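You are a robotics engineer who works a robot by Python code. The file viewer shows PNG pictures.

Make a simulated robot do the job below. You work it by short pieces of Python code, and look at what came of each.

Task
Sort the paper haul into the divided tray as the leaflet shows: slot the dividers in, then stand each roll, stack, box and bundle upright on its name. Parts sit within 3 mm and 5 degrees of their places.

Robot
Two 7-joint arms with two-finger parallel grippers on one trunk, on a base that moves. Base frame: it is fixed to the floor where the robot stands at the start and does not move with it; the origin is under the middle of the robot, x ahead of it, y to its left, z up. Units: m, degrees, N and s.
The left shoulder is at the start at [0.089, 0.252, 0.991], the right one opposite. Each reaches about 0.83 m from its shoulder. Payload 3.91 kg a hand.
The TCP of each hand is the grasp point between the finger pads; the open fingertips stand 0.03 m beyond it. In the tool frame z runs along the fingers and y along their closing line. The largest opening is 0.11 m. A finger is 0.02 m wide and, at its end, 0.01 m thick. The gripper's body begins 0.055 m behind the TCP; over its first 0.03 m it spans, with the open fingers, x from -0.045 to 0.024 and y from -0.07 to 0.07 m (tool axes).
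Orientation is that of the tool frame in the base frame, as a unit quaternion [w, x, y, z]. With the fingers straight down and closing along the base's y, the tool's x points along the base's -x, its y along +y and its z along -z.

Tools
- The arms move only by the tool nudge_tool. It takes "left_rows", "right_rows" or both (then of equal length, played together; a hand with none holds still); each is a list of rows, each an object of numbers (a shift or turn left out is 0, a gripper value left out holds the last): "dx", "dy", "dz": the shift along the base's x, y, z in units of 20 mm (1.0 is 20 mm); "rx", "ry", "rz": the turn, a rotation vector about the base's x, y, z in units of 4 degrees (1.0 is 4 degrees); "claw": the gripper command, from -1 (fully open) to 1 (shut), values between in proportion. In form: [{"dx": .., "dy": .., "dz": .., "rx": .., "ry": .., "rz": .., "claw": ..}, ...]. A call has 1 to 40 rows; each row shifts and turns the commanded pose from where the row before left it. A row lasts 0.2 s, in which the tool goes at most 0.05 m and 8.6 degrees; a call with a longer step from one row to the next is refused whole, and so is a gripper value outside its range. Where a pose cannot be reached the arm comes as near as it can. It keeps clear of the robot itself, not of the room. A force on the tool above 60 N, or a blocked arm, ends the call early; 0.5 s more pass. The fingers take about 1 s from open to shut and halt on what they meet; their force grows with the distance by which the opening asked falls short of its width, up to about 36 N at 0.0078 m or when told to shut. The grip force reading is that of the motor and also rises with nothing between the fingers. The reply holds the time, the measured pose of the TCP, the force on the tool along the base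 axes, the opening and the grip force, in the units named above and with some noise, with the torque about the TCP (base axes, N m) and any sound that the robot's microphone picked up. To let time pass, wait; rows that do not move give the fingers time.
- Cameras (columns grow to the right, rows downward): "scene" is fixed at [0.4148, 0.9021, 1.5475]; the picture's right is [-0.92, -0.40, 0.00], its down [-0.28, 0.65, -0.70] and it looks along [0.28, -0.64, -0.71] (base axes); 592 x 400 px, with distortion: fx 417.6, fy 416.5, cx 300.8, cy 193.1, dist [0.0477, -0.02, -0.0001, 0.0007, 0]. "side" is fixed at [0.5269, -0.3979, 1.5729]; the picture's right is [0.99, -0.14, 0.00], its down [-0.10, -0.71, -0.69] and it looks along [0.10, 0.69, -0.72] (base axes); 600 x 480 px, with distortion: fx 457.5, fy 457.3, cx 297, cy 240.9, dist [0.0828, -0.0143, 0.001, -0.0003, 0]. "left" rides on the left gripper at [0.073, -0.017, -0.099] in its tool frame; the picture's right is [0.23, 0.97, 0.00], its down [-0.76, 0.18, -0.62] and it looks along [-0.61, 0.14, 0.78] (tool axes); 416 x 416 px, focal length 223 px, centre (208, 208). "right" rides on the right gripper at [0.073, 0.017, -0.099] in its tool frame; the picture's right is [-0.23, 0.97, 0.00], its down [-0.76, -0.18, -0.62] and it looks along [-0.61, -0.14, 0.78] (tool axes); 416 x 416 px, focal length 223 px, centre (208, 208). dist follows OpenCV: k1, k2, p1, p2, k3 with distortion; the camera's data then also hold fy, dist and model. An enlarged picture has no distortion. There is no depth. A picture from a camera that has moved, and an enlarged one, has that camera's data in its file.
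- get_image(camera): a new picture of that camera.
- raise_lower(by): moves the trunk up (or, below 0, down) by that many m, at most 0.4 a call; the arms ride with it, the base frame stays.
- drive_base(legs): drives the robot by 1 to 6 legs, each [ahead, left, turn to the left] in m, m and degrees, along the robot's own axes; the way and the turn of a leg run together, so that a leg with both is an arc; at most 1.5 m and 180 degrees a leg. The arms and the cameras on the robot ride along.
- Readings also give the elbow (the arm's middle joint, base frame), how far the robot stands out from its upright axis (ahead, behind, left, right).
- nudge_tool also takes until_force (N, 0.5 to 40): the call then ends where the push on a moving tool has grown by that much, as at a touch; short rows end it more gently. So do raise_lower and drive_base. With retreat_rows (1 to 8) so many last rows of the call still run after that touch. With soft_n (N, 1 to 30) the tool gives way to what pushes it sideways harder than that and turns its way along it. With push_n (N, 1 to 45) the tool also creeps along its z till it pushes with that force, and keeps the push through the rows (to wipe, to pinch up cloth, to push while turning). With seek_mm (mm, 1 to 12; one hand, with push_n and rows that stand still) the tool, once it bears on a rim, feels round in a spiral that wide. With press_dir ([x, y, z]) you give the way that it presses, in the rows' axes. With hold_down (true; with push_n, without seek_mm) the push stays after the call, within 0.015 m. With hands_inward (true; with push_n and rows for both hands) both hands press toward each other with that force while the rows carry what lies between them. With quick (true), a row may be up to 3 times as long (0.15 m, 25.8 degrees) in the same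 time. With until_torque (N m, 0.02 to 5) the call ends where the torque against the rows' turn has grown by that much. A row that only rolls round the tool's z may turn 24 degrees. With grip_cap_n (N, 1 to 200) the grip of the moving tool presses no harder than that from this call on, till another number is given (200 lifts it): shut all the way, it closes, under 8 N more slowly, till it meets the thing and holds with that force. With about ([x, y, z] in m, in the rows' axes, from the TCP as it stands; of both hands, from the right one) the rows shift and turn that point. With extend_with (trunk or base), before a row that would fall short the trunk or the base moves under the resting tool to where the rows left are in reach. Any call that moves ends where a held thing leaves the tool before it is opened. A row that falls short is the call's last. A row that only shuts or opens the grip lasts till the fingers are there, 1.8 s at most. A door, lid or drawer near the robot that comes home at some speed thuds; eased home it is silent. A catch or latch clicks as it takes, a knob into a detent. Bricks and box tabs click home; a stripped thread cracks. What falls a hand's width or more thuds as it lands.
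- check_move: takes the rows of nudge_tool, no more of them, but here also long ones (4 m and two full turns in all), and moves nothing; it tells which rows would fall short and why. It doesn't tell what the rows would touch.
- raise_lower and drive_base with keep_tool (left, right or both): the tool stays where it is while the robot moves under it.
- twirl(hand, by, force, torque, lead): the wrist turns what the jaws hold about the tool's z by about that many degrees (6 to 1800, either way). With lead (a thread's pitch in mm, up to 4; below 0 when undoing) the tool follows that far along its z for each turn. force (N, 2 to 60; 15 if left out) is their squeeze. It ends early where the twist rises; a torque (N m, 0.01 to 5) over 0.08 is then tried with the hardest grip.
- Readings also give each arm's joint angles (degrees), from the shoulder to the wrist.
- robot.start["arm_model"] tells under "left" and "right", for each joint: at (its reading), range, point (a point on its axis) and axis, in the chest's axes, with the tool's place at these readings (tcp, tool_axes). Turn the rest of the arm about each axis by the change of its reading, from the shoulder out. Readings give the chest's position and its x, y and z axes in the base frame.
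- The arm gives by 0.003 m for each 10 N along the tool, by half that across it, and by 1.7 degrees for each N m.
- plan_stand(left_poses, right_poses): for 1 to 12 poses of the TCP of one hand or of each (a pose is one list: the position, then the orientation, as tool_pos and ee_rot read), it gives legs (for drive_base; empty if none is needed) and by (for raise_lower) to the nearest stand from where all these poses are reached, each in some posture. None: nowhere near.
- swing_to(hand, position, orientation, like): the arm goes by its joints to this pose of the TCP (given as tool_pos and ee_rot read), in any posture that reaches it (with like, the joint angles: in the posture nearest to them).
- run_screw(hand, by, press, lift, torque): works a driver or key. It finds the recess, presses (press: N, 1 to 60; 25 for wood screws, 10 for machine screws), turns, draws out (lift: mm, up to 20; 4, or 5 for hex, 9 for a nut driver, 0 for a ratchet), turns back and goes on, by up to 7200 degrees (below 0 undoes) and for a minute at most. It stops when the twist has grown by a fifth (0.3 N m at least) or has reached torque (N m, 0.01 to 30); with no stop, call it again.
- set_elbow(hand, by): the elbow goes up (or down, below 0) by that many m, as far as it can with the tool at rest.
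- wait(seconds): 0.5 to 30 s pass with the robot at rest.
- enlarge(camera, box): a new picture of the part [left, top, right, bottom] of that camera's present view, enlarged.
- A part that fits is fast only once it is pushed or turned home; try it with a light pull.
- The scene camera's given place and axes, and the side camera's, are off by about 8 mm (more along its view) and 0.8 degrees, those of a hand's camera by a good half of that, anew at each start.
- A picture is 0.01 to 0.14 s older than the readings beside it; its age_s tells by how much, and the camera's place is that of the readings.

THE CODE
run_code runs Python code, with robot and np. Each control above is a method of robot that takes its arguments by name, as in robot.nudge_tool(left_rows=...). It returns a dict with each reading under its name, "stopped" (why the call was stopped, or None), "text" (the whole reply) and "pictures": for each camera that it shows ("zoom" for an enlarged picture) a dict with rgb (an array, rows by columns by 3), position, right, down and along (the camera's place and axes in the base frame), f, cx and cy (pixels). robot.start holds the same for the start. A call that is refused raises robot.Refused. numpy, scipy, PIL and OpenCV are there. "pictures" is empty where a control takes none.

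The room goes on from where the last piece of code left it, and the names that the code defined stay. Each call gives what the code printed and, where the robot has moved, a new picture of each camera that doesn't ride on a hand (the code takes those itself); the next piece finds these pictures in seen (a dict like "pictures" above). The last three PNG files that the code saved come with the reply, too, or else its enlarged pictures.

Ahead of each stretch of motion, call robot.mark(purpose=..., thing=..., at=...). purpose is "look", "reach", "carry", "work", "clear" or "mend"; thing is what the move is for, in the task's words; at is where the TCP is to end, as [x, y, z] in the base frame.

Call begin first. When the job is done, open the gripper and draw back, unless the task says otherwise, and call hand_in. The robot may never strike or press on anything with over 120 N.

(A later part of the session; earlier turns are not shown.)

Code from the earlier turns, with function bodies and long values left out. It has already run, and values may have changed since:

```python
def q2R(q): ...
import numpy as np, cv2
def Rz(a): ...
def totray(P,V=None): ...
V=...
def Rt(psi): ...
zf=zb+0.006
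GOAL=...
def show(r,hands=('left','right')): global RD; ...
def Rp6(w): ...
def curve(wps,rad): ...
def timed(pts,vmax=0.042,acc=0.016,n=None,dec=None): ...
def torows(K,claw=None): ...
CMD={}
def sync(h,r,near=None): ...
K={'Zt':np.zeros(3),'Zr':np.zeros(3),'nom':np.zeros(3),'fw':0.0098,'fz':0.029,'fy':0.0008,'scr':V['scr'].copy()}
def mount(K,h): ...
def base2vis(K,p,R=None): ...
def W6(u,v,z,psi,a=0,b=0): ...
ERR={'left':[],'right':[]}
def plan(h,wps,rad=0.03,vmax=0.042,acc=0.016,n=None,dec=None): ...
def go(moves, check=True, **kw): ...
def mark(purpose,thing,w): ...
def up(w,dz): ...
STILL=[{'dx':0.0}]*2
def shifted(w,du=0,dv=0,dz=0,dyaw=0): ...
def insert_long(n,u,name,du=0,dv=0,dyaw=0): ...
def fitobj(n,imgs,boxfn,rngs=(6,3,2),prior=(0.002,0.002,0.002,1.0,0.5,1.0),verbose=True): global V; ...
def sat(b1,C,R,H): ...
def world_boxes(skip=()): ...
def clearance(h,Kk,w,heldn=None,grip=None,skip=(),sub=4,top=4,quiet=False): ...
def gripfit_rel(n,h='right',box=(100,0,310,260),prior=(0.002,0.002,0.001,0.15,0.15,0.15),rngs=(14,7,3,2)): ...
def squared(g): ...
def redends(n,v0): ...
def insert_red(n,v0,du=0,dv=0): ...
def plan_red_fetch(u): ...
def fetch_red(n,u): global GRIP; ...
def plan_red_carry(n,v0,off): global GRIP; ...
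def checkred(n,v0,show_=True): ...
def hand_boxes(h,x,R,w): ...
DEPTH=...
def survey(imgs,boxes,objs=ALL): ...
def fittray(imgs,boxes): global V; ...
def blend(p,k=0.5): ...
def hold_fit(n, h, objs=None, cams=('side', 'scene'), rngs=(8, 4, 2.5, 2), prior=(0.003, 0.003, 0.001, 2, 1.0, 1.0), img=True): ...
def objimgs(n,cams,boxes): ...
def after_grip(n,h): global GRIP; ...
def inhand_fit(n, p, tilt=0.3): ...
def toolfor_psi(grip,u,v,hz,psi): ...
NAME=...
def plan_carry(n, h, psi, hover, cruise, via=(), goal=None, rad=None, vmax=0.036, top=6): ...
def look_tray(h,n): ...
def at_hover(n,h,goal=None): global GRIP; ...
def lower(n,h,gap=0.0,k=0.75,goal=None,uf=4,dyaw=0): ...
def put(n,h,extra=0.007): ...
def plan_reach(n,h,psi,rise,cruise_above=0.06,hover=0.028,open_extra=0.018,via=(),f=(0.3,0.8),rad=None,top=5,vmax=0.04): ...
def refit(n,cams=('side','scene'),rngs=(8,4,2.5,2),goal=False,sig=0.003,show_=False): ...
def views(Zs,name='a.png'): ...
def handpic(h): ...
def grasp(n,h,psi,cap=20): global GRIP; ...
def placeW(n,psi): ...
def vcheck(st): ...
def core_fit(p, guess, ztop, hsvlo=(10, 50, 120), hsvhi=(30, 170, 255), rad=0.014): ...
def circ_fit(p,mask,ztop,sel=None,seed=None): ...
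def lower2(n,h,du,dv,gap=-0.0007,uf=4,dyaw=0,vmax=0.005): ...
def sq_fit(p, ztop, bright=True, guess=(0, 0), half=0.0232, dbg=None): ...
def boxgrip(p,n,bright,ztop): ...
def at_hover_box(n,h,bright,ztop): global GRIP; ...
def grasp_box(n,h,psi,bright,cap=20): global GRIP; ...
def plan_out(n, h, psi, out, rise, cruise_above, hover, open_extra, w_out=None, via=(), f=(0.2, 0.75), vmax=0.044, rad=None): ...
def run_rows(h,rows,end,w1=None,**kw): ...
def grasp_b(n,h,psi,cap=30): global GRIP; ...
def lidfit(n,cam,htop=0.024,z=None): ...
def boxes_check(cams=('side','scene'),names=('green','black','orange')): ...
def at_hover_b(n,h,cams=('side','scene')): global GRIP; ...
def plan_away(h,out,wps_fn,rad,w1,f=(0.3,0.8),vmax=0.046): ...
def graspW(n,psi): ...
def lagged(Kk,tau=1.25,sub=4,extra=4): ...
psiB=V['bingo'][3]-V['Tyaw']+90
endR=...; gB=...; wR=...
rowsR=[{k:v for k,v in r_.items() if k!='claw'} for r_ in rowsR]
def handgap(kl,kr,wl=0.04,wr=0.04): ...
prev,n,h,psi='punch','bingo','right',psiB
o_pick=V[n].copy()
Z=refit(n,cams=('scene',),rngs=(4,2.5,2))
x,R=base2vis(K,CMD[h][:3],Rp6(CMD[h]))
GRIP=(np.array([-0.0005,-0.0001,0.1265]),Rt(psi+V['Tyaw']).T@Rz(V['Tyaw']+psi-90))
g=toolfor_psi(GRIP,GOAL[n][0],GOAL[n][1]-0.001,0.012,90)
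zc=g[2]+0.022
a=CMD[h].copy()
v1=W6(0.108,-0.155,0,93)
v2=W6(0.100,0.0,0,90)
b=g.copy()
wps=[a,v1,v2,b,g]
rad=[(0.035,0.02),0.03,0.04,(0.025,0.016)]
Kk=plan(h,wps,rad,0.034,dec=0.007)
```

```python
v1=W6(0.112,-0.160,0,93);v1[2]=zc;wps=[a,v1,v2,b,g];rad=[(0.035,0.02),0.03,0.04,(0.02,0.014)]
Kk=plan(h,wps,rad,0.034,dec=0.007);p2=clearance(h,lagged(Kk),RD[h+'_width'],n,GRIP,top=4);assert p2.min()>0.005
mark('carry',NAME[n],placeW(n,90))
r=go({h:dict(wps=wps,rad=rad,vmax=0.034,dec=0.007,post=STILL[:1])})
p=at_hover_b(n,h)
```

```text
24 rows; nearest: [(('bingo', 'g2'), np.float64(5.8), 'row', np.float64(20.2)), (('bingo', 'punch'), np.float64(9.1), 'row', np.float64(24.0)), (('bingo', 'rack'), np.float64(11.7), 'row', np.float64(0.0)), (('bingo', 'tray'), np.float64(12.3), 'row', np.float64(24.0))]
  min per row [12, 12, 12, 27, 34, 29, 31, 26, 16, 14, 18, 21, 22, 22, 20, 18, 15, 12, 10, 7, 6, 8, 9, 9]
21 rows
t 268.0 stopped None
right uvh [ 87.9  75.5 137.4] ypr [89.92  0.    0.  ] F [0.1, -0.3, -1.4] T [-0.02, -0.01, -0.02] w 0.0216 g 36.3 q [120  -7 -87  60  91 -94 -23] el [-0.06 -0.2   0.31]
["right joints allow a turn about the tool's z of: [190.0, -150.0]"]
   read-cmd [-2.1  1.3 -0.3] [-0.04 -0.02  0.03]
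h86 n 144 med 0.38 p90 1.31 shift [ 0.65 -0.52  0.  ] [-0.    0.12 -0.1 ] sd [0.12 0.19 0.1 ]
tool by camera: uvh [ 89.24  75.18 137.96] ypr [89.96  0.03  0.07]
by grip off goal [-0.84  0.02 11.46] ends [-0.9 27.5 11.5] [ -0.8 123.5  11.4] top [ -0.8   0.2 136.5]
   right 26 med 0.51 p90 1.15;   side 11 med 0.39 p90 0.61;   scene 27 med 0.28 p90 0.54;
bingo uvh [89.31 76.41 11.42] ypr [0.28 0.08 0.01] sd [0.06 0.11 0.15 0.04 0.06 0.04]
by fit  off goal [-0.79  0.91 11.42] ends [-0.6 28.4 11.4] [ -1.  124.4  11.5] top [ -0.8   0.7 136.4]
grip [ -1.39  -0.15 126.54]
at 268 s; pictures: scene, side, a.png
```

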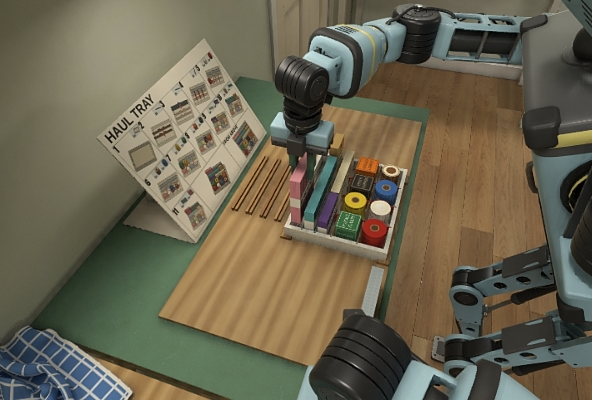

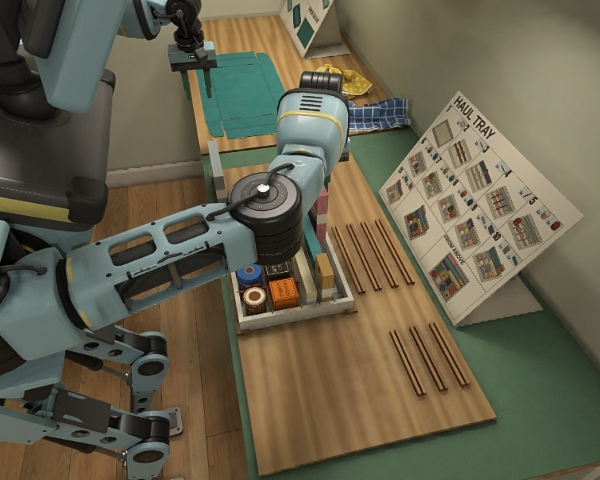

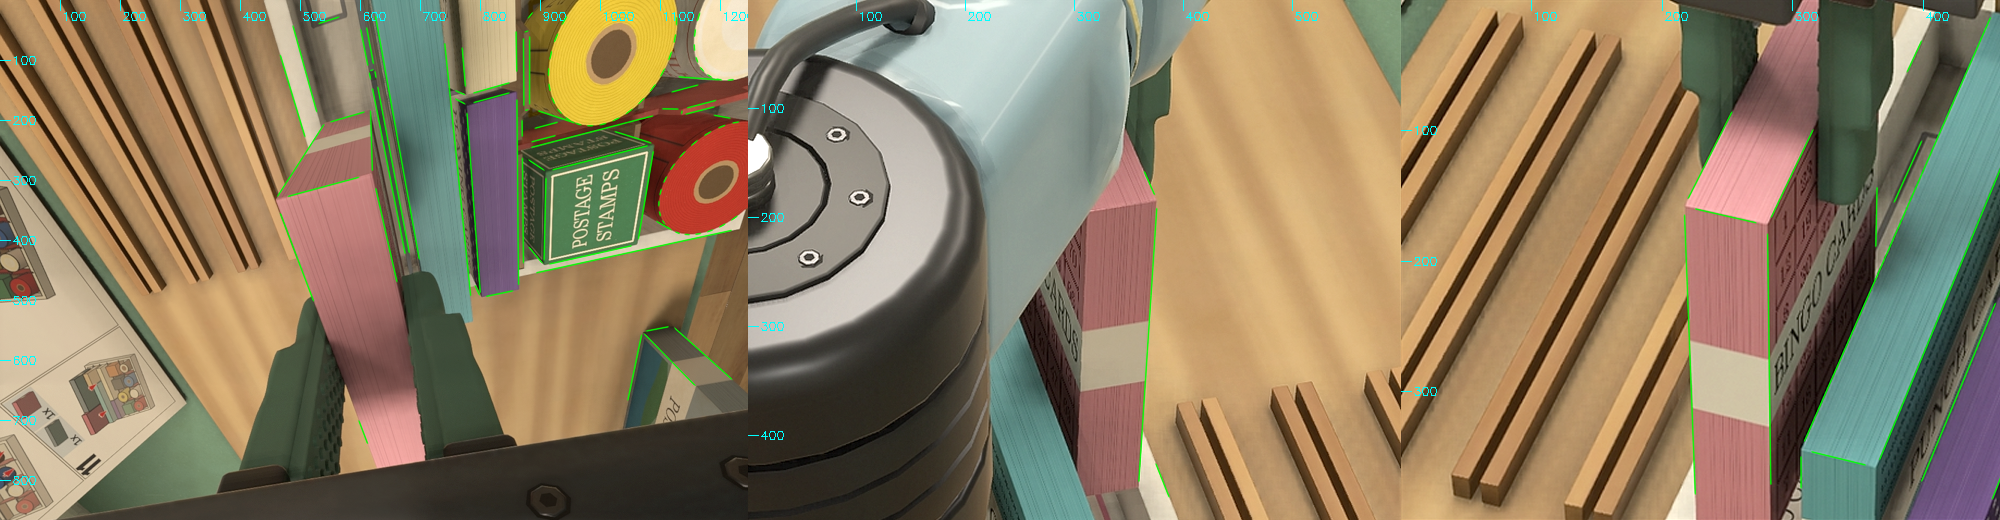

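```python
a=shifted(CMD[h],0.0005,-0.0013,-0.0075);mark('carry',NAME[n],placeW(n,90))
r=go({h:dict(wps=[a],rad=0.001,vmax=0.005,acc=0.003,dec=0.003)},until_force=4)
p=at_hover_b(n,h)
```

```text
4 rows
t 269.2 stopped None
right uvh [ 90.6  73.1 131.1] ypr [89.92 -0.08  0.08] F [0.3, -0.1, -1.2] T [-0.02, 0.0, 0.04] w 0.0216 g 35.8 q [119  -7 -87  60  90 -93 -23] el [-0.06 -0.2   0.31]
["right joints allow a turn about the tool's z of: [190.0, -140.0]"]
   read-cmd [0.2 0.4 0.9] [-0.04 -0.1   0.11]
h87 n 135 med 0.4 p90 1.1 shift [ 0.06 -0.78  0.47] [0.   0.01 0.04] sd [0.11 0.2  0.09]
tool by camera: uvh [ 90.48  73.05 131.16] ypr [89.97 -0.04  0.06]
by grip off goal [ 0.61 -1.19  4.62] ends [ 0.9 26.3  4.5] [  0.4 122.3   4.7] top [  0.5  -1.4 129.6]
   right 27 med 0.56 p90 1.25;   side 11 med 0.51 p90 0.69;   scene 25 med 0.26 p90 0.57;
bingo uvh [90.68 74.3   4.69] ypr [ 0.26  0.09 -0.04] sd [0.06 0.11 0.16 0.04 0.06 0.04]
by fit  off goal [ 0.58 -1.2   4.69] ends [ 0.8 26.3  4.6] [  0.4 122.3   4.8] top [  0.5  -1.4 129.7]
grip [ -1.38  -0.11 126.48]
at 269 s; pictures: scene, side, a.png
```

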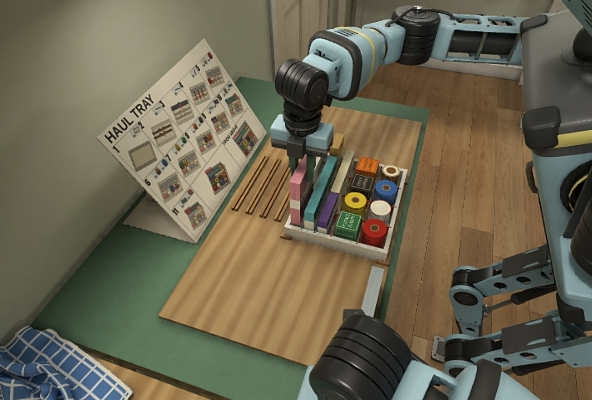

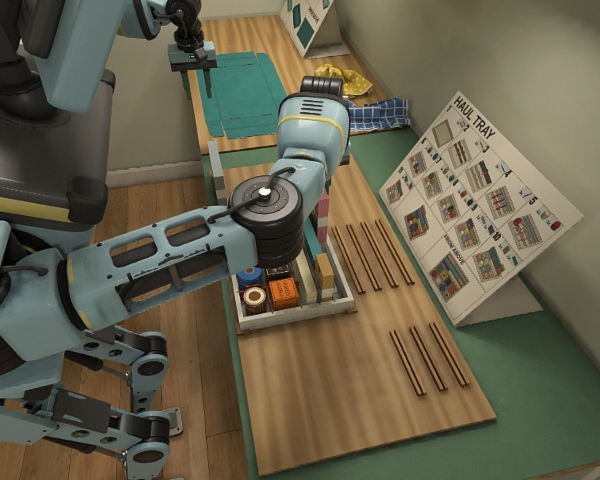

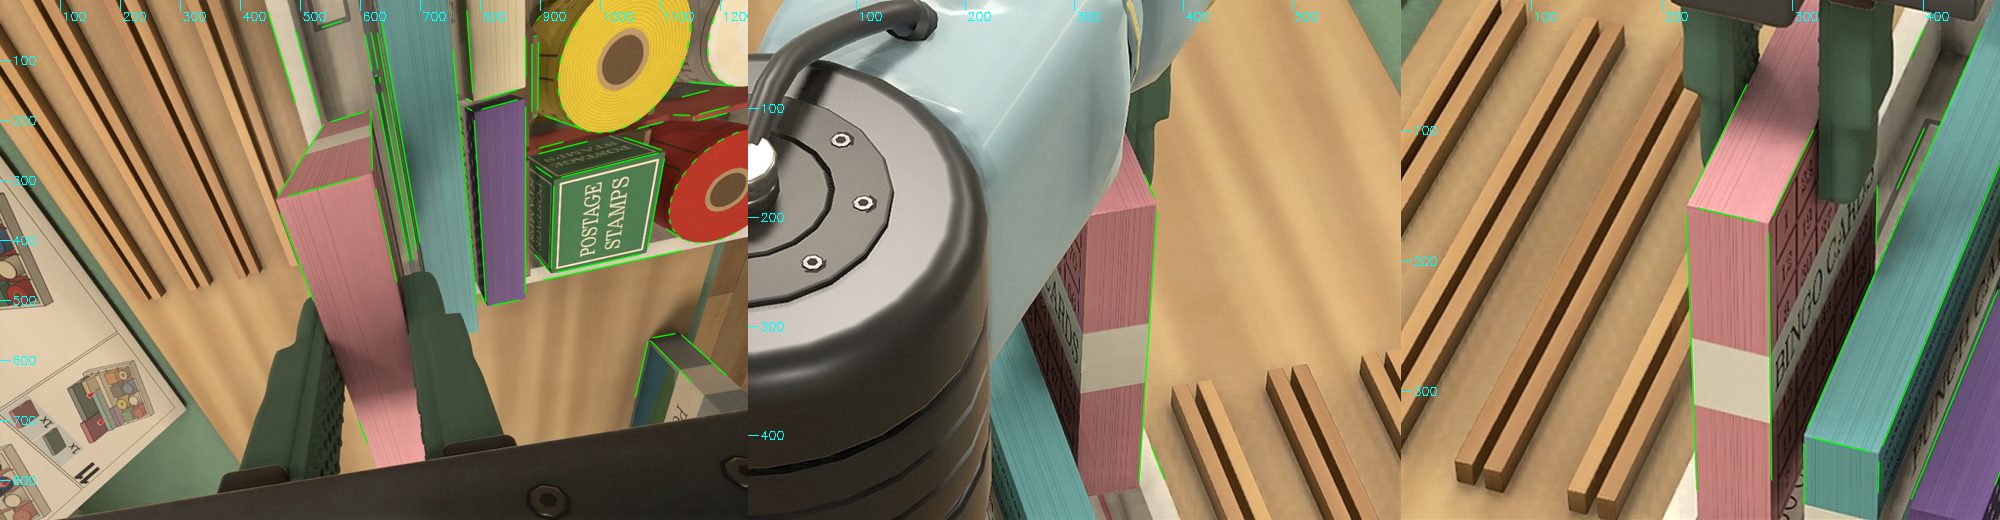

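```python
e=totray(V[n][:3])[2]+0.028+0.0010
a=up(CMD[h],-0.010);b=shifted(CMD[h],-0.0002,0.0010,-0.022);g=shifted(CMD[h],-0.0002,0.0010,-e);mark('carry',NAME[n],g)
r=go({h:dict(wps=[a,b,g],rad=0.002,vmax=0.005,acc=0.003,dec=0.0025)},until_force=4)
if r['stopped']: sync(h,r)
p=at_hover_b(n,h)
```

```text
9 rows
t 271.2 stopped None
right uvh [89.5 73.2 97.9] ypr [89.92 -0.08  0.08] F [0.8, 0.7, -0.9] T [0.02, -0.02, -0.01] w 0.0216 g 36.3 q [116  -7 -89  60  88 -91 -23] el [-0.06 -0.19  0.28]
["right joints allow a turn about the tool's z of: [190.0, -140.0]"]
   read-cmd [-0.6 -0.6  1.3] [-0.04 -0.1   0.11]
h88 n 92 med 0.46 p90 1.27 shift [0.7  1.12 0.45] [ 0.11  0.09 -0.08] sd [0.09 0.21 0.09]
tool by camera: uvh [90.93 73.74 98.38] ypr [89.91 -0.08  0.04]
by grip off goal [  1.12  -0.46 -28.1 ] ends [  1.3  27.  -28.2] [  1. 123. -28.] top [ 0.9 -0.7 96.9]
   right 31 med 0.38 p90 0.97;   side 12 med 0.21 p90 0.3;   scene 23 med 0.32 p90 0.44;
bingo uvh [ 91.39  75.2  -28.05] ypr [ 0.22  0.18 -0.14] sd [0.07 0.11 0.15 0.04 0.06 0.04]
by fit  off goal [  1.29  -0.3  -28.05] ends [  1.5  27.2 -28.2] [  1.1 123.2 -27.9] top [ 1.  -0.7 97. ]
grip [ -1.55  -0.28 126.42]
at 271 s; pictures: scene, side, a.png
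```

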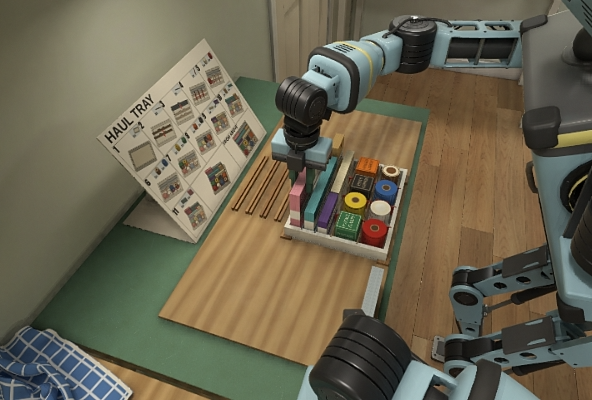

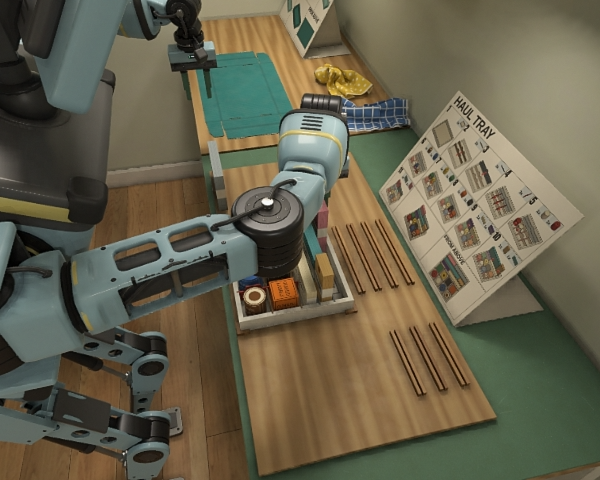

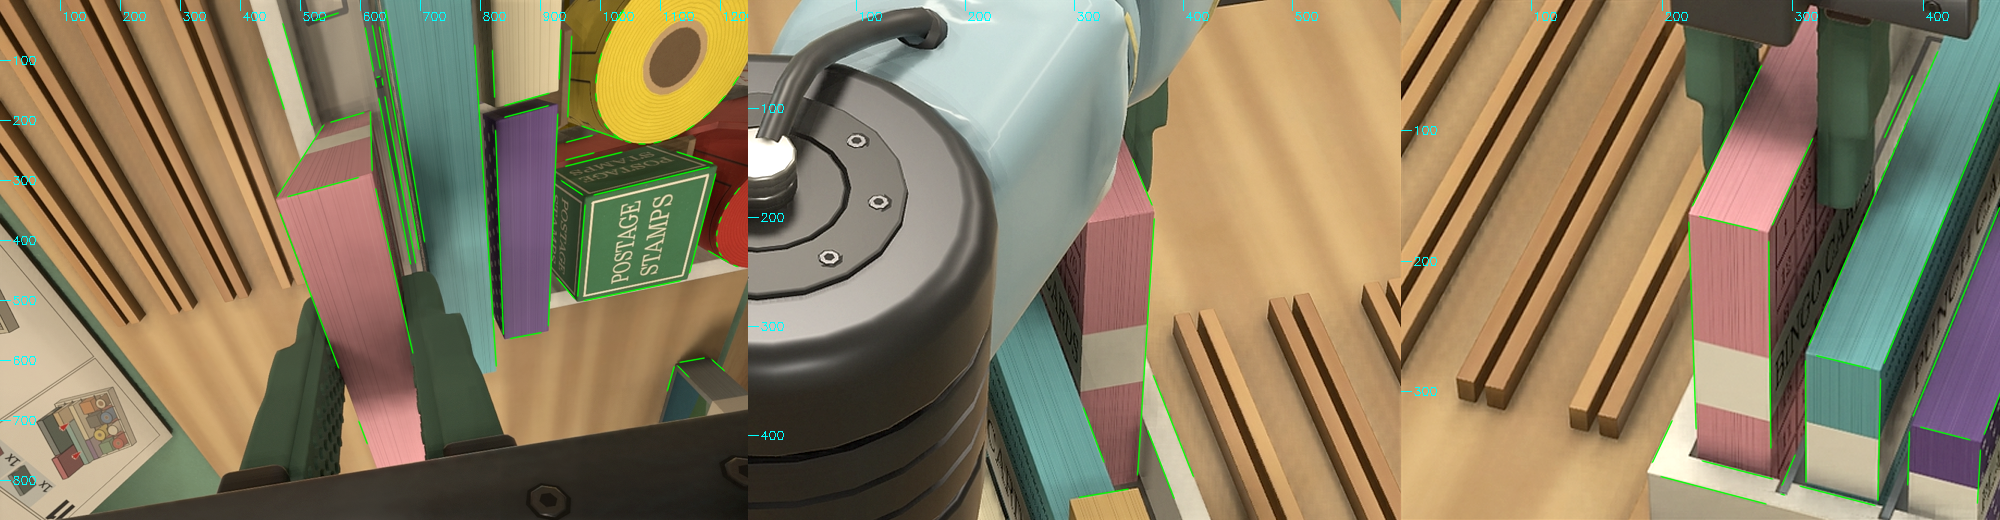

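```python
o=V[n].copy();put(n,h,extra=0.020);V[n]=np.r_[o[:2],zf,o[3],0,0]
parkR=W6(-0.135,-0.495,V['T'][2]+0.150,70)
rows,end,pr=plan_away(h,(5,12,18),lambda c:[up(c,0.035),parkR],[(0.028,0.06)],0.042)
rows=[{k:v for k,v in r_.items() if k!='claw'} for r_ in rows]
assert pr.min()>0.005
mark('clear',NAME[n],end)
r=run_rows(h,rows,end,0.042)
Z=refit(n,goal=True,rngs=(4,2.5,2))
for m_ in('punch','tags','play','flash'): refit(m_,goal=True,rngs=(3,2))
Z2=refit('post',rngs=(3,2));views(Z[:2]+Z2[:1])
```

```text
t 272.0 stopped None
right uvh [89.9 74.3 97.2] ypr [89.92 -0.08  0.08] F [0.0, -0.5, -0.1] T [-0.02, 0.0, -0.01] w 0.0413 g 0.0 q [116  -7 -89  60  88 -91 -23] el [-0.06 -0.2   0.28]
["right joints allow a turn about the tool's z of: [190.0, -140.0]"]
17 rows; nearest: [(('tip', 'bingo'), np.float64(8.8), 'row', np.float64(0.2)), (('finger', 'bingo'), np.float64(35.4), 'row', np.float64(0.0))]
  min per row [9, 17, 36, 38, 49, 55, 53, 53, 72, 104, 129, 168, 201, 221, 232, 231, 234]
[ 90.  74. 132.] 90 [ 90.  73. 143.] 90 [ 82.  52. 162.] 89 [ 65.  12. 165.] 88 [ 49. -30. 163.] 86 [ 33. -72. 162.] 85 [  16. -113.  161.] 83 [  -0. -155.  160.] 82 [ -17. -196.  158.] 80 [ -33. -238.  157.] 79 [ -50. -279.  156.] 78 [ -66. -321.  154.] 76 [ -83. -362.  153.] 75 [ -99. -404.  152.] 73 [-115. -442.  151.] 72 [-126. -470.  150.] 71 [-133. -488.  149.] 70 [-135. -495.  149.] 70 20 rows
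t 276.7 stopped None
right uvh [-135.2 -493.9  148.7] ypr [70.02 -0.07 -0.09] F [0.6, 0.1, 0.6] T [0.0, 0.0, 0.0] w 0.0413 g 0.1 q [118 102 -81 127  96 -98 -44] el [-0.42 -0.6   0.3 ]
["right joints allow a turn about the tool's z of: [210.0, -120.0]"]
   read-cmd [ 0.2  0.9 -0.4] [ 0.06 -0.1  -0.07]
bingo: ['side', 'scene'] edges 70/70 med 0.30 p80 0.39 moved [ 0.1 -0.6 -0.1] OFF GOAL [ 1.4 -0.9] yaw 0.1
punch: ['side', 'side', 'scene', 'scene'] edges 108/108 med 0.27 p80 0.37 moved [ 0.1 -0.   0. ] OFF GOAL [-0.4  0.6] yaw 0.2
tags: ['side', 'scene'] edges 46/46 med 0.24 p80 0.41 moved [-0.   0.1 -0. ] OFF GOAL [ 0.4 -0.8] yaw -0.4
play: ['side', 'scene'] edges 47/52 med 0.65 p80 1.12 moved [0.2 0.2 0.4] OFF GOAL [-0.   0.6] yaw 0.1
flash: ['side', 'side', 'scene', 'scene'] edges 113/114 med 0.25 p80 0.36 moved [0. 0. 0.] OFF GOAL [-0.6  0.4] yaw 0.2
post: ['side', 'side', 'scene'] edges 80/80 med 0.22 p80 0.42 moved [-0.   0.1 -0. ]
at 277 s; pictures: scene, side, a.png
```

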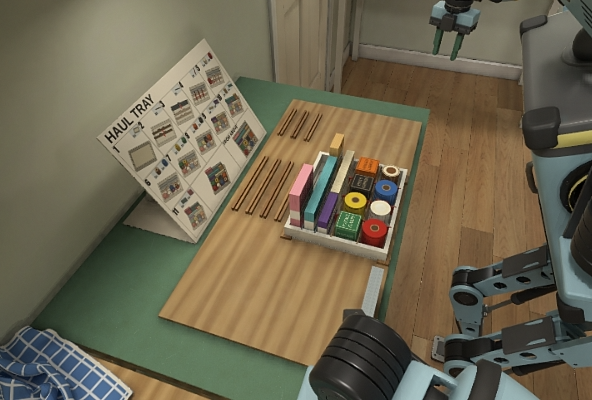

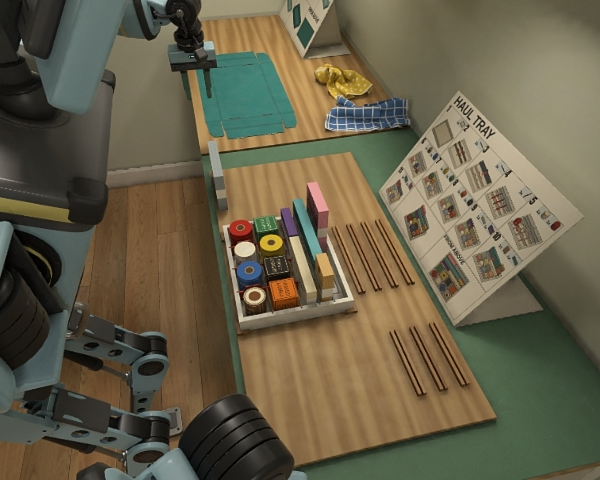

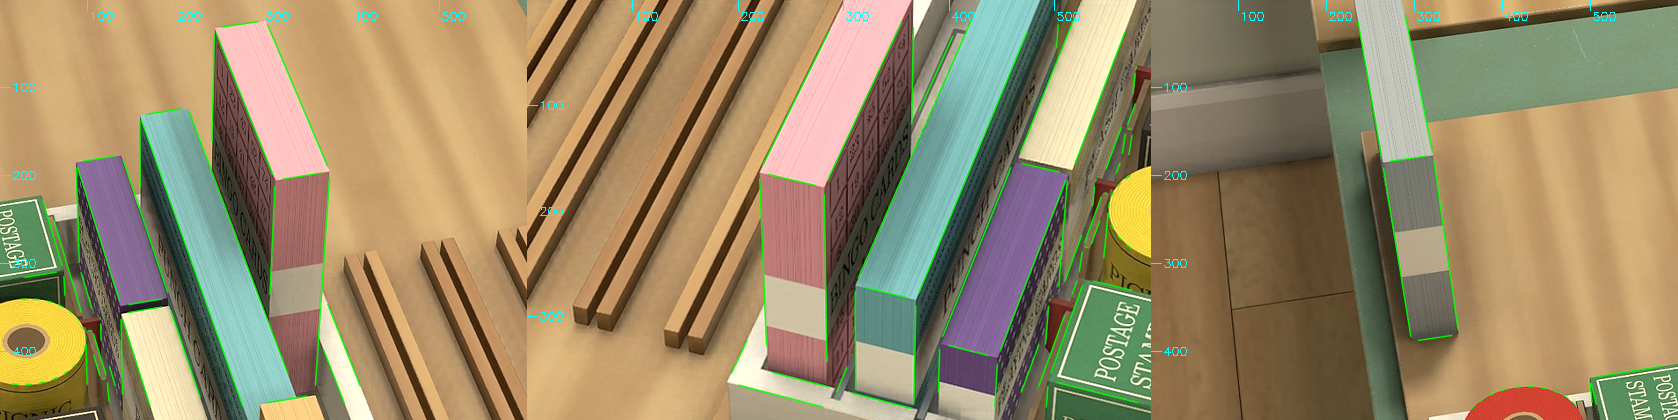

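```python
n,h='post','left';DEPTH[n]=0.018;psi=V[n][3]-V['Tyaw']+90
g=graspW(n,psi);wps=[up(g,0.053),up(g,0.030)];rad=[(0.05,0.018)]
pr=clearance(h,plan(h,wps,rad,0.04,dec=0.008),0.040,top=3);assert pr.min()>0.008
mark('reach',NAME[n],g)
r=go({h:dict(wps=wps,rad=rad,vmax=0.04,dec=0.008)})
Z=refit(n,cams=('side',),rngs=(4,2.5,2))[:1]
views(Z+[handpic(h)])
```

```text
10 rows; nearest: [(('tip', 'post'), np.float64(10.9), 'row', np.float64(10.0))]
  min per row [123, 103, 68, 37, 36, 35, 32, 25, 15, 11]
10 rows
t 279.1 stopped None
left uvh [-104.8  298.5  111. ] ypr [89.76  0.01  0.32] F [0.7, -0.4, -0.3] T [0.02, -0.01, 0.01] w 0.0401 g 0.1 q [107  76 -77 138 -88  94 -29] el [-0.27  0.55  0.28]
["left joints allow a turn about the tool's z of: [140.0, -200.0]"]
   read-cmd [-1.4  1.1 -0.3] [-0.23 -0.01  0.35]
post: ['side', 'side'] edges 72/74 med 0.38 p80 0.86 moved [-0.1 -0.1  0. ]
at 279 s; pictures: scene, side, a.png
```

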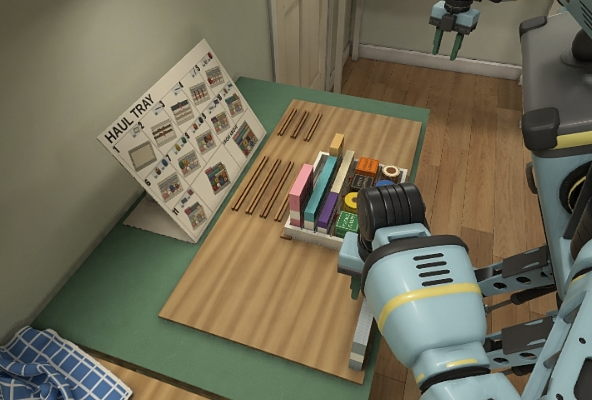

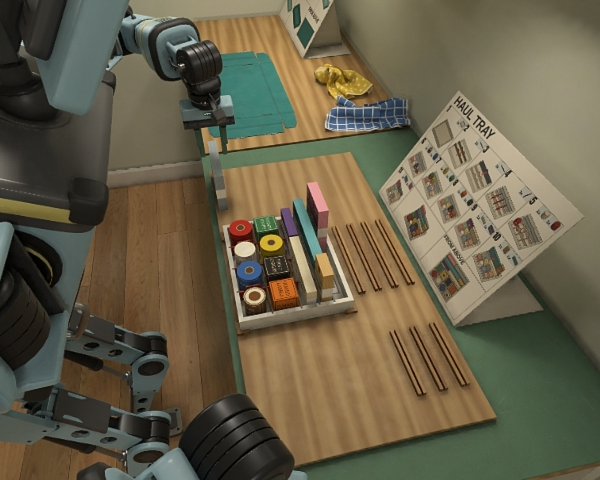

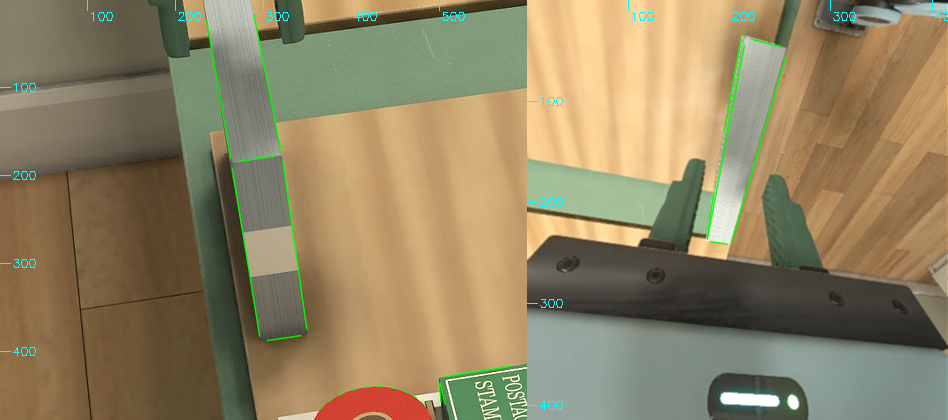

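```python
CMD[h]=CMD[h]+0.3*ERR[h][-1]
o_pick=V[n].copy()
p=grasp_b(n,h,psi,cap=36)
G1=GRIP;V[n]=o_pick.copy();Z=refit(n,cams=('side',),rngs=(4,2.5,2))
x,R=base2vis(K,np.array(RD[h+'_tool_pos']),q2R(RD[h+'_ee_rot']));print('by reading',np.round((V[n][:3]-x)@R*1000,2))
x,R=base2vis(K,CMD[h][:3],Rp6(CMD[h]));print('by cmd',np.round((V[n][:3]-x)@R*1000,2))
```

```text
6 rows
t 280.8 stopped None
left uvh [-103.9  296.3   81.6] ypr [89.76 -0.07  0.25] F [-1.0, 1.0, 0.0] T [0.03, -0.04, -0.01] w 0.0217 g 35.9 q [103  76 -79 138 -94  91 -29] el [-0.27  0.55  0.27]
["left joints allow a turn about the tool's z of: [140.0, -200.0]"]
   read-cmd [-0.2 -0.9  0.3] [-0.23 -0.09  0.27]
   left 16 med 0.44 p90 0.56;
post uvh [-102.3   295.55  -28.52] ypr [ 0.11 -0.26  0.21] sd [0.54 0.52 0.4  0.1  0.28 0.29]
grip [  0.27  -1.5  110.73] [89.65  0.12  0.1 ]
post: ['side', 'side'] edges 53/53 med 0.24 p80 0.78 moved [ 0.8  0.  -0.4]
by reading [ -1.37  -0.86 116.18]
by cmd [  0.02  -0.79 115.89]
at 281 s; pictures: scene, side, a.png
```

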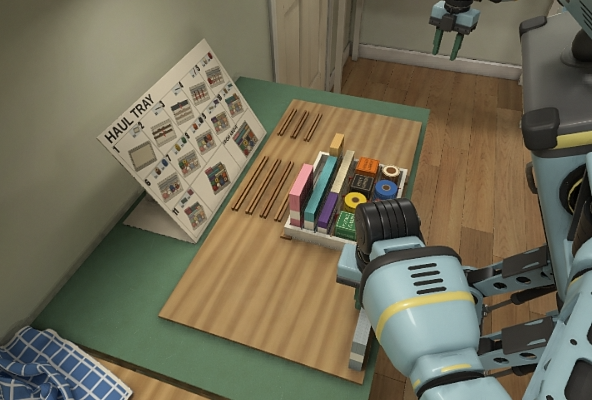

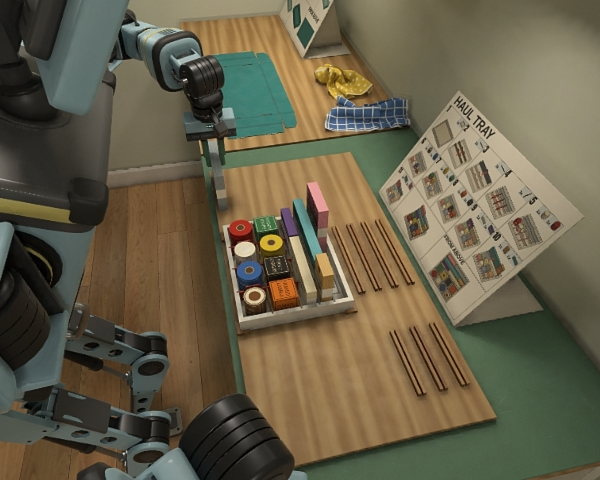

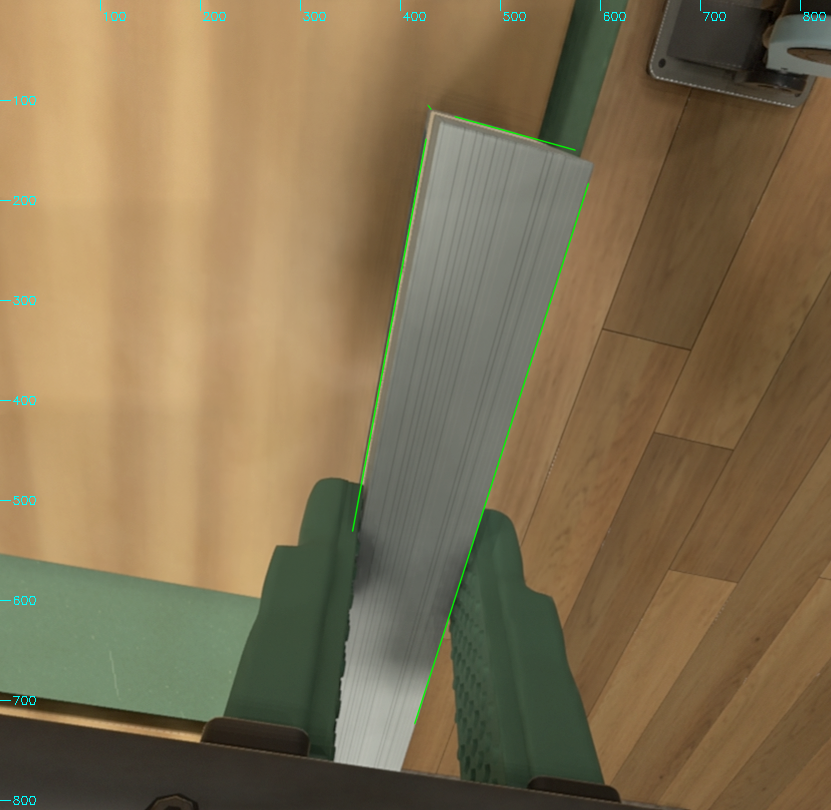

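```python
Rm,om=mount(K,h)
for q in((441,121),(592,164),(357,520),(415,720)):
    d=np.array([(q[0]-p['cx'])/p['f'],(q[1]-p['cy'])/p['f'],1])@Rm;print(np.round((om+d*(0.011-om[2])/d[2])*1000,2))
GRIP=(np.array([-0.0008,-0.0004,0.1160]),Rt(psi+V['Tyaw']).T@Rz(V['Tyaw']+psi-90))
g=toolfor_psi(GRIP,GOAL[n][0]+0.0005,GOAL[n][1]-0.0060,0.018,90);zc=g[2]-0.018+0.112
a=CMD[h].copy();a[2]=zc-0.025
b=shifted(g,0.007,-0.009,0);b[2]=zc
v1=W6(0.01,0.07,0,90);v1[2]=zc
wps=[a,v1,b,g];rad=[(0.06,0.06),0.06,(0.025,0.018)]
Kk=plan(h,wps,rad,0.034,dec=0.007)
for k in Kk: print(np.round(totray(k[:3])*1000,0),end=' ')
print();p1=clearance(h,Kk,RD[h+'_width'],n,GRIP,top=6);p2=clearance(h,lagged(Kk),RD[h+'_width'],n,GRIP,top=6)
g2=toolfor_psi(GRIP,GOAL[n][0],GOAL[n][1]-0.0002,0.005,90)
clearance(h,timed(curve([g,g2,up(g2,-0.033)],0.002),0.005),RD[h+'_width'],n,GRIP,top=8)
```

```text
[ 73.06 -11.51  11.  ]
[73.06  9.78 11.  ]
[ 11.26 -12.19  11.  ]
[-39.54  10.57  11.  ]
[-104.  297.   81.] [-104.  297.   91.] [-104.  297.  117.] [-103.  297.  151.] [-99. 288. 183.] [-87. 264. 203.] [-72. 235. 209.] [-57. 205. 212.] [-42. 174. 216.] [-27. 144. 219.] [-12. 114. 222.] [  3.  85. 225.] [ 20.  55. 227.] [ 38.  27. 227.] [ 56.  -2. 227.] [ 75. -30. 227.] [ 93. -58. 224.] [ 94. -62. 194.] [ 93. -59. 168.] [ 91. -57. 150.] [ 90. -56. 138.] [ 90. -56. 133.] 
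21 rows; nearest: [(('post', 'g2'), np.float64(6.0), 'row', np.float64(21.0)), (('post', 'bingo'), np.float64(7.6), 'row', np.float64(21.0)), (('post', 'tags'), np.float64(8.5), 'row', np.float64(21.0)), (('post', 'punch'), np.float64(9.2), 'row', np.float64(21.0)), (('post', 'tray'), np.float64(18.0), 'row', np.float64(21.0)), (('tip', 'tags'), np.float64(27.1), 'row', np.float64(21.0))]
  min per row [90, 90, 89, 80, 72, 66, 66, 63, 65, 53, 54, 49, 31, 15, 15, 11, 11, 11, 9, 8, 6]
25 rows; nearest: [(('post', 'bingo'), np.float64(-1.1), 'row', np.float64(17.2)), (('post', 'tags'), np.float64(6.3), 'row', np.float64(17.8)), (('post', 'g2'), np.float64(6.4), 'row', np.float64(25.0)), (('post', 'punch'), np.float64(9.2), 'row', np.float64(25.0)), (('post', 'tray'), np.float64(18.4), 'row', np.float64(25.0)), (('tip', 'tags'), np.float64(27.5), 'row', np.float64(25.0))]
  min per row [90, 90, 90, 86, 74, 68, 59, 64, 61, 64, 53, 53, 50, 33, 15, 14, 1, -1, 5, 8, 8, 8, 8, 7, 6]
10 rows; nearest: [(('post', 'tray'), np.float64(1.7), 'row', np.float64(3.8)), (('post', 'bingo'), np.float64(1.8), 'row', np.float64(4.0)), (('tip', 'punch'), np.float64(3.0), 'row', np.float64(10.0)), (('post', 'g2'), np.float64(3.2), 'row', np.float64(4.0)), (('tip', 'tags'), np.float64(7.7), 'row', np.float64(10.0)), (('post', 'tags'), np.float64(8.0), 'row', np.float64(4.0)), (('post', 'punch'), np.float64(8.7), 'row', np.float64(4.0)), (('finger', 'tags'), np.float64(11.1), 'row', np.float64(10.0))]
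  min per row [4, 3, 2, 2, 2, 2, 2, 2, 2, 2]
at 281 s; pictures: none, as the robot has not moved
```

```python
def blendsegs(K1,K2,ov):
    d1=np.diff(K1,axis=0);d2=np.diff(K2,axis=0);D=np.zeros((len(d1)+len(d2)-ov,6));D[:len(d1)]+=d1;D[len(d1)-ov:]+=d2
    return np.vstack([K1[0],K1[0]+np.cumsum(D,0)])
GRIP=(np.array([-0.0009,-0.0005,0.1160]),GRIP[1])
zc=g[2]-0.018+0.115;b[2]=zc;v1[2]=zc
K1=plan(h,[a,v1,b],[(0.06,0.06),0.06],0.036,dec=0.008)
K2=timed(curve([b,g],0.01),0.026,0.008,None,0.007)
Kk=blendsegs(K1,K2,2)
for k in Kk: print(np.round(totray(k[:3])*1000,0),end=' ')
print();p1=clearance(h,Kk,RD[h+'_width'],n,GRIP,top=6);p2=clearance(h,lagged(Kk),RD[h+'_width'],n,GRIP,top=6)
assert min(p1.min(),p2.min())>0.0055
mark('carry',NAME[n],placeW(n,90))
r=run_rows(h,torows(Kk)+STILL[:1],Kk[-1])
p=at_hover_b(n,h)
```

```text
[-104.  297.   81.] [-104.  297.   91.] [-104.  297.  115.] [-103.  297.  150.] [-99. 288. 183.] [-87. 264. 204.] [-72. 233. 210.] [-56. 202. 214.] [-41. 171. 218.] [-25. 140. 222.] [-10. 109. 225.] [  7.  78. 228.] [ 24.  48. 230.] [ 43.  19. 230.] [ 61. -10. 230.] [ 76. -33. 230.] [ 87. -50. 230.] [ 94. -60. 227.] [ 96. -64. 217.] [ 95. -62. 201.] [ 93. -60. 179.] [ 92. -58. 159.] [ 91. -57. 145.] [ 90. -56. 136.] [ 90. -56. 133.] 
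24 rows; nearest: [(('post', 'g2'), np.float64(6.0), 'row', np.float64(24.0)), (('post', 'bingo'), np.float64(7.5), 'row', np.float64(24.0)), (('post', 'tags'), np.float64(8.6), 'row', np.float64(24.0)), (('post', 'punch'), np.float64(9.3), 'row', np.float64(24.0)), (('post', 'tray'), np.float64(18.0), 'row', np.float64(24.0)), (('tip', 'tags'), np.float64(27.1), 'row', np.float64(24.0))]
  min per row [90, 90, 90, 81, 71, 66, 65, 65, 62, 55, 57, 43, 26, 18, 18, 18, 14, 13, 13, 12, 10, 9, 8, 6]
28 rows; nearest: [(('post', 'g2'), np.float64(6.3), 'row', np.float64(28.0)), (('post', 'bingo'), np.float64(7.5), 'row', np.float64(28.0)), (('post', 'tags'), np.float64(8.6), 'row', np.float64(28.0)), (('post', 'punch'), np.float64(9.3), 'row', np.float64(28.0)), (('post', 'tray'), np.float64(18.3), 'row', np.float64(28.0)), (('tip', 'tags'), np.float64(27.4), 'row', np.float64(28.0))]
  min per row [90, 90, 90, 86, 74, 67, 59, 65, 62, 64, 55, 56, 46, 28, 18, 18, 17, 12, 8, 10, 11, 10, 9, 8, 8, 8, 7, 6]
25 rows
t 286.0 stopped None
left uvh [ 91.4 -55.1 132.6] ypr [89.76  0.01  0.32] F [0.7, 0.7, -1.6] T [0.0, 0.0, 0.03] w 0.0215 g 36.1 q [120   2 -89  70 -87  92 -22] el [-0.05  0.22  0.31]
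["left joints allow a turn about the tool's z of: [150.0, -190.0]"]
   read-cmd [ 1.3  0.8 -0.6] [-0.21 -0.01  0.35]
h90 n 194 med 0.37 p90 0.96 shift [-0.36 -0.29  2.29] [-0.21 -0.06  0.08] sd [0.11 0.14 0.12]
tool by camera: uvh [ 90.92 -55.91 133.92] ypr [89.74  0.03  0.42]
by grip off goal [ 1.25 -6.87 17.91] ends [   0.9 -129.9   18.5] [ 1.6 18.1 17.4] top [  1.3  -6.1 122.9]
   left 18 med 0.55 p90 1.44;   side 32 med 0.37 p90 0.67;   side 21 med 0.35 p90 0.54;   scene 8 med 0.21 p90 0.53;   scene 13 med 0.33 p90 0.65;
post uvh [ 90.38 -55.75  17.05] ypr [-0.01 -0.05  0.34] sd [0.06 0.1  0.08 0.02 0.05 0.04]
by fit  off goal [ 0.28 -6.75 17.05] ends [   0.3 -129.8   17.1] [ 0.3 18.2 17. ] top [  0.9  -6.7 122.1]
grip [ -1.02   0.47 116.86]
at 286 s; pictures: scene, side, a.png
```

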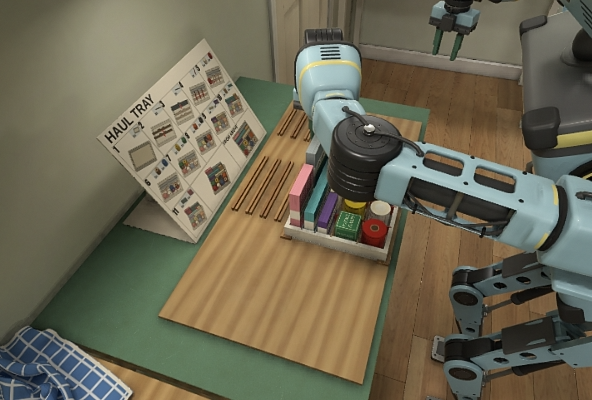

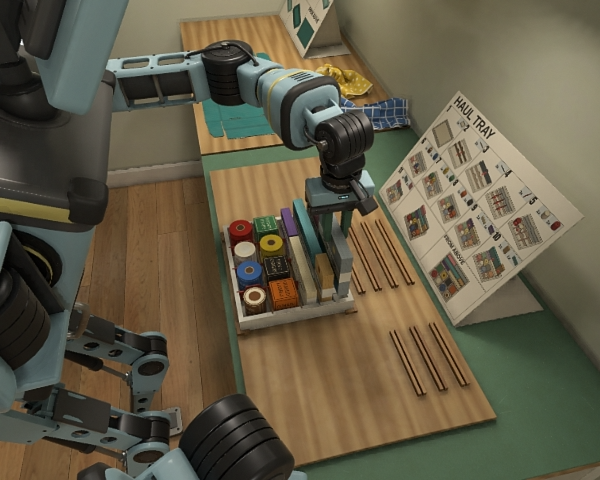

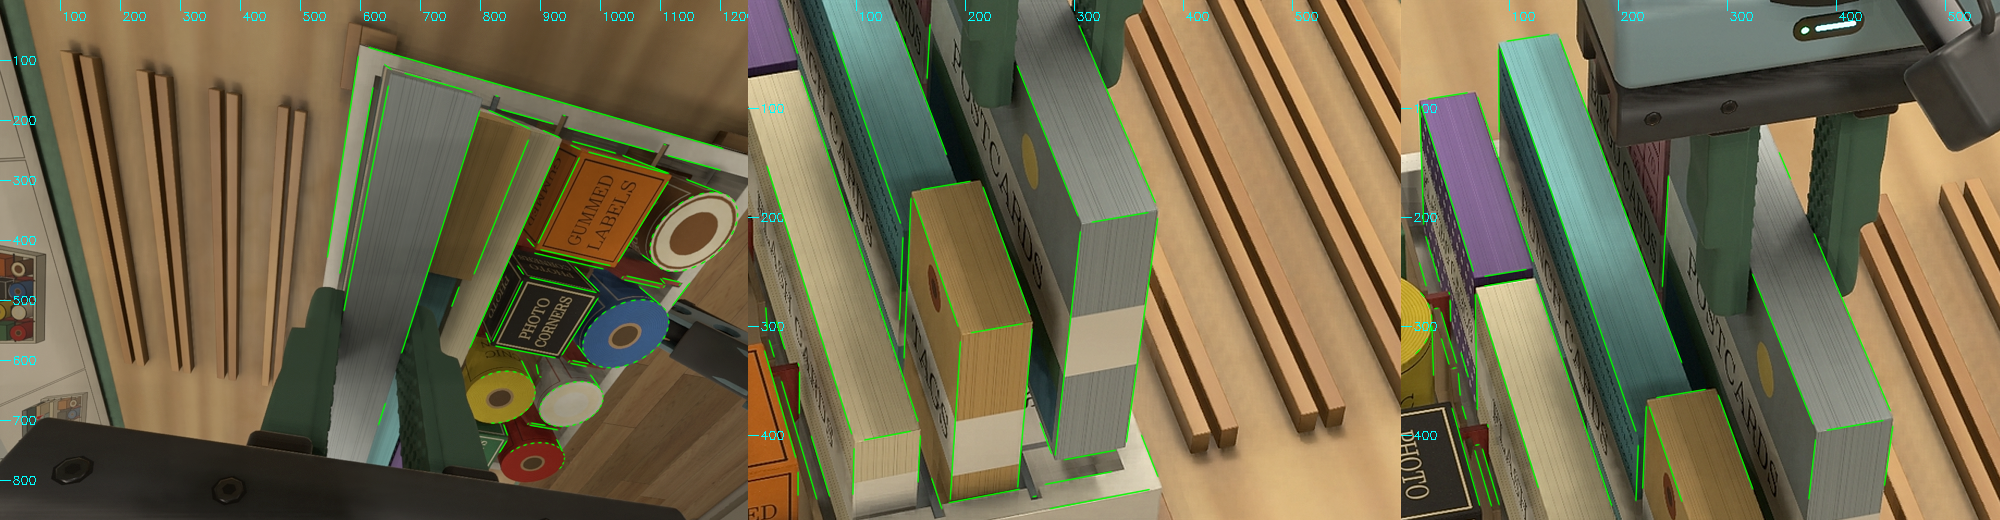

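```python
a=shifted(CMD[h],-0.0002,0.0064,-0.0115);mark('carry',NAME[n],placeW(n,90))
r=go({h:dict(wps=[a],rad=0.001,vmax=0.005,acc=0.003,dec=0.003)},until_force=4)
p=at_hover_b(n,h)
```

```text
5 rows
t 287.5 stopped None
left uvh [ 90.9 -50.  123.1] ypr [89.76  0.01  0.32] F [0.2, -0.1, -1.9] T [-0.01, -0.03, 0.03] w 0.0215 g 36.0 q [119   3 -90  72 -88  91 -22] el [-0.05  0.23  0.3 ]
["left joints allow a turn about the tool's z of: [150.0, -190.0]"]
   read-cmd [ 1.2 -0.5  1.4] [-0.21 -0.01  0.35]
h91 n 186 med 0.34 p90 0.87 shift [-0.64  1.4   1.12] [-0.07 -0.16  0.11] sd [0.09 0.13 0.1 ]
tool by camera: uvh [ 90.19 -50.01 122.55] ypr [89.73 -0.06  0.24]
by grip off goal [-0.25 -0.48  5.69] ends [  -0.3 -123.5    5.5] [-0.2 24.5  5.9] top [  0.2  -0.7 110.7]
   left 17 med 0.41 p90 0.96;   side 31 med 0.28 p90 0.69;   side 20 med 0.32 p90 0.55;   scene 4 med 0.39 p90 0.52;   scene 7 med 0.22 p90 0.7;
post uvh [ 89.87 -49.79   5.93] ypr [-0.07 -0.11  0.3 ] sd [0.07 0.1  0.08 0.03 0.06 0.04]
by fit  off goal [-0.23 -0.79  5.93] ends [  -0.3 -123.8    6.1] [-0.1 24.2  5.8] top [  0.3  -0.6 110.9]
grip [ -0.7    0.45 116.62]
at 288 s; pictures: scene, side, a.png
```

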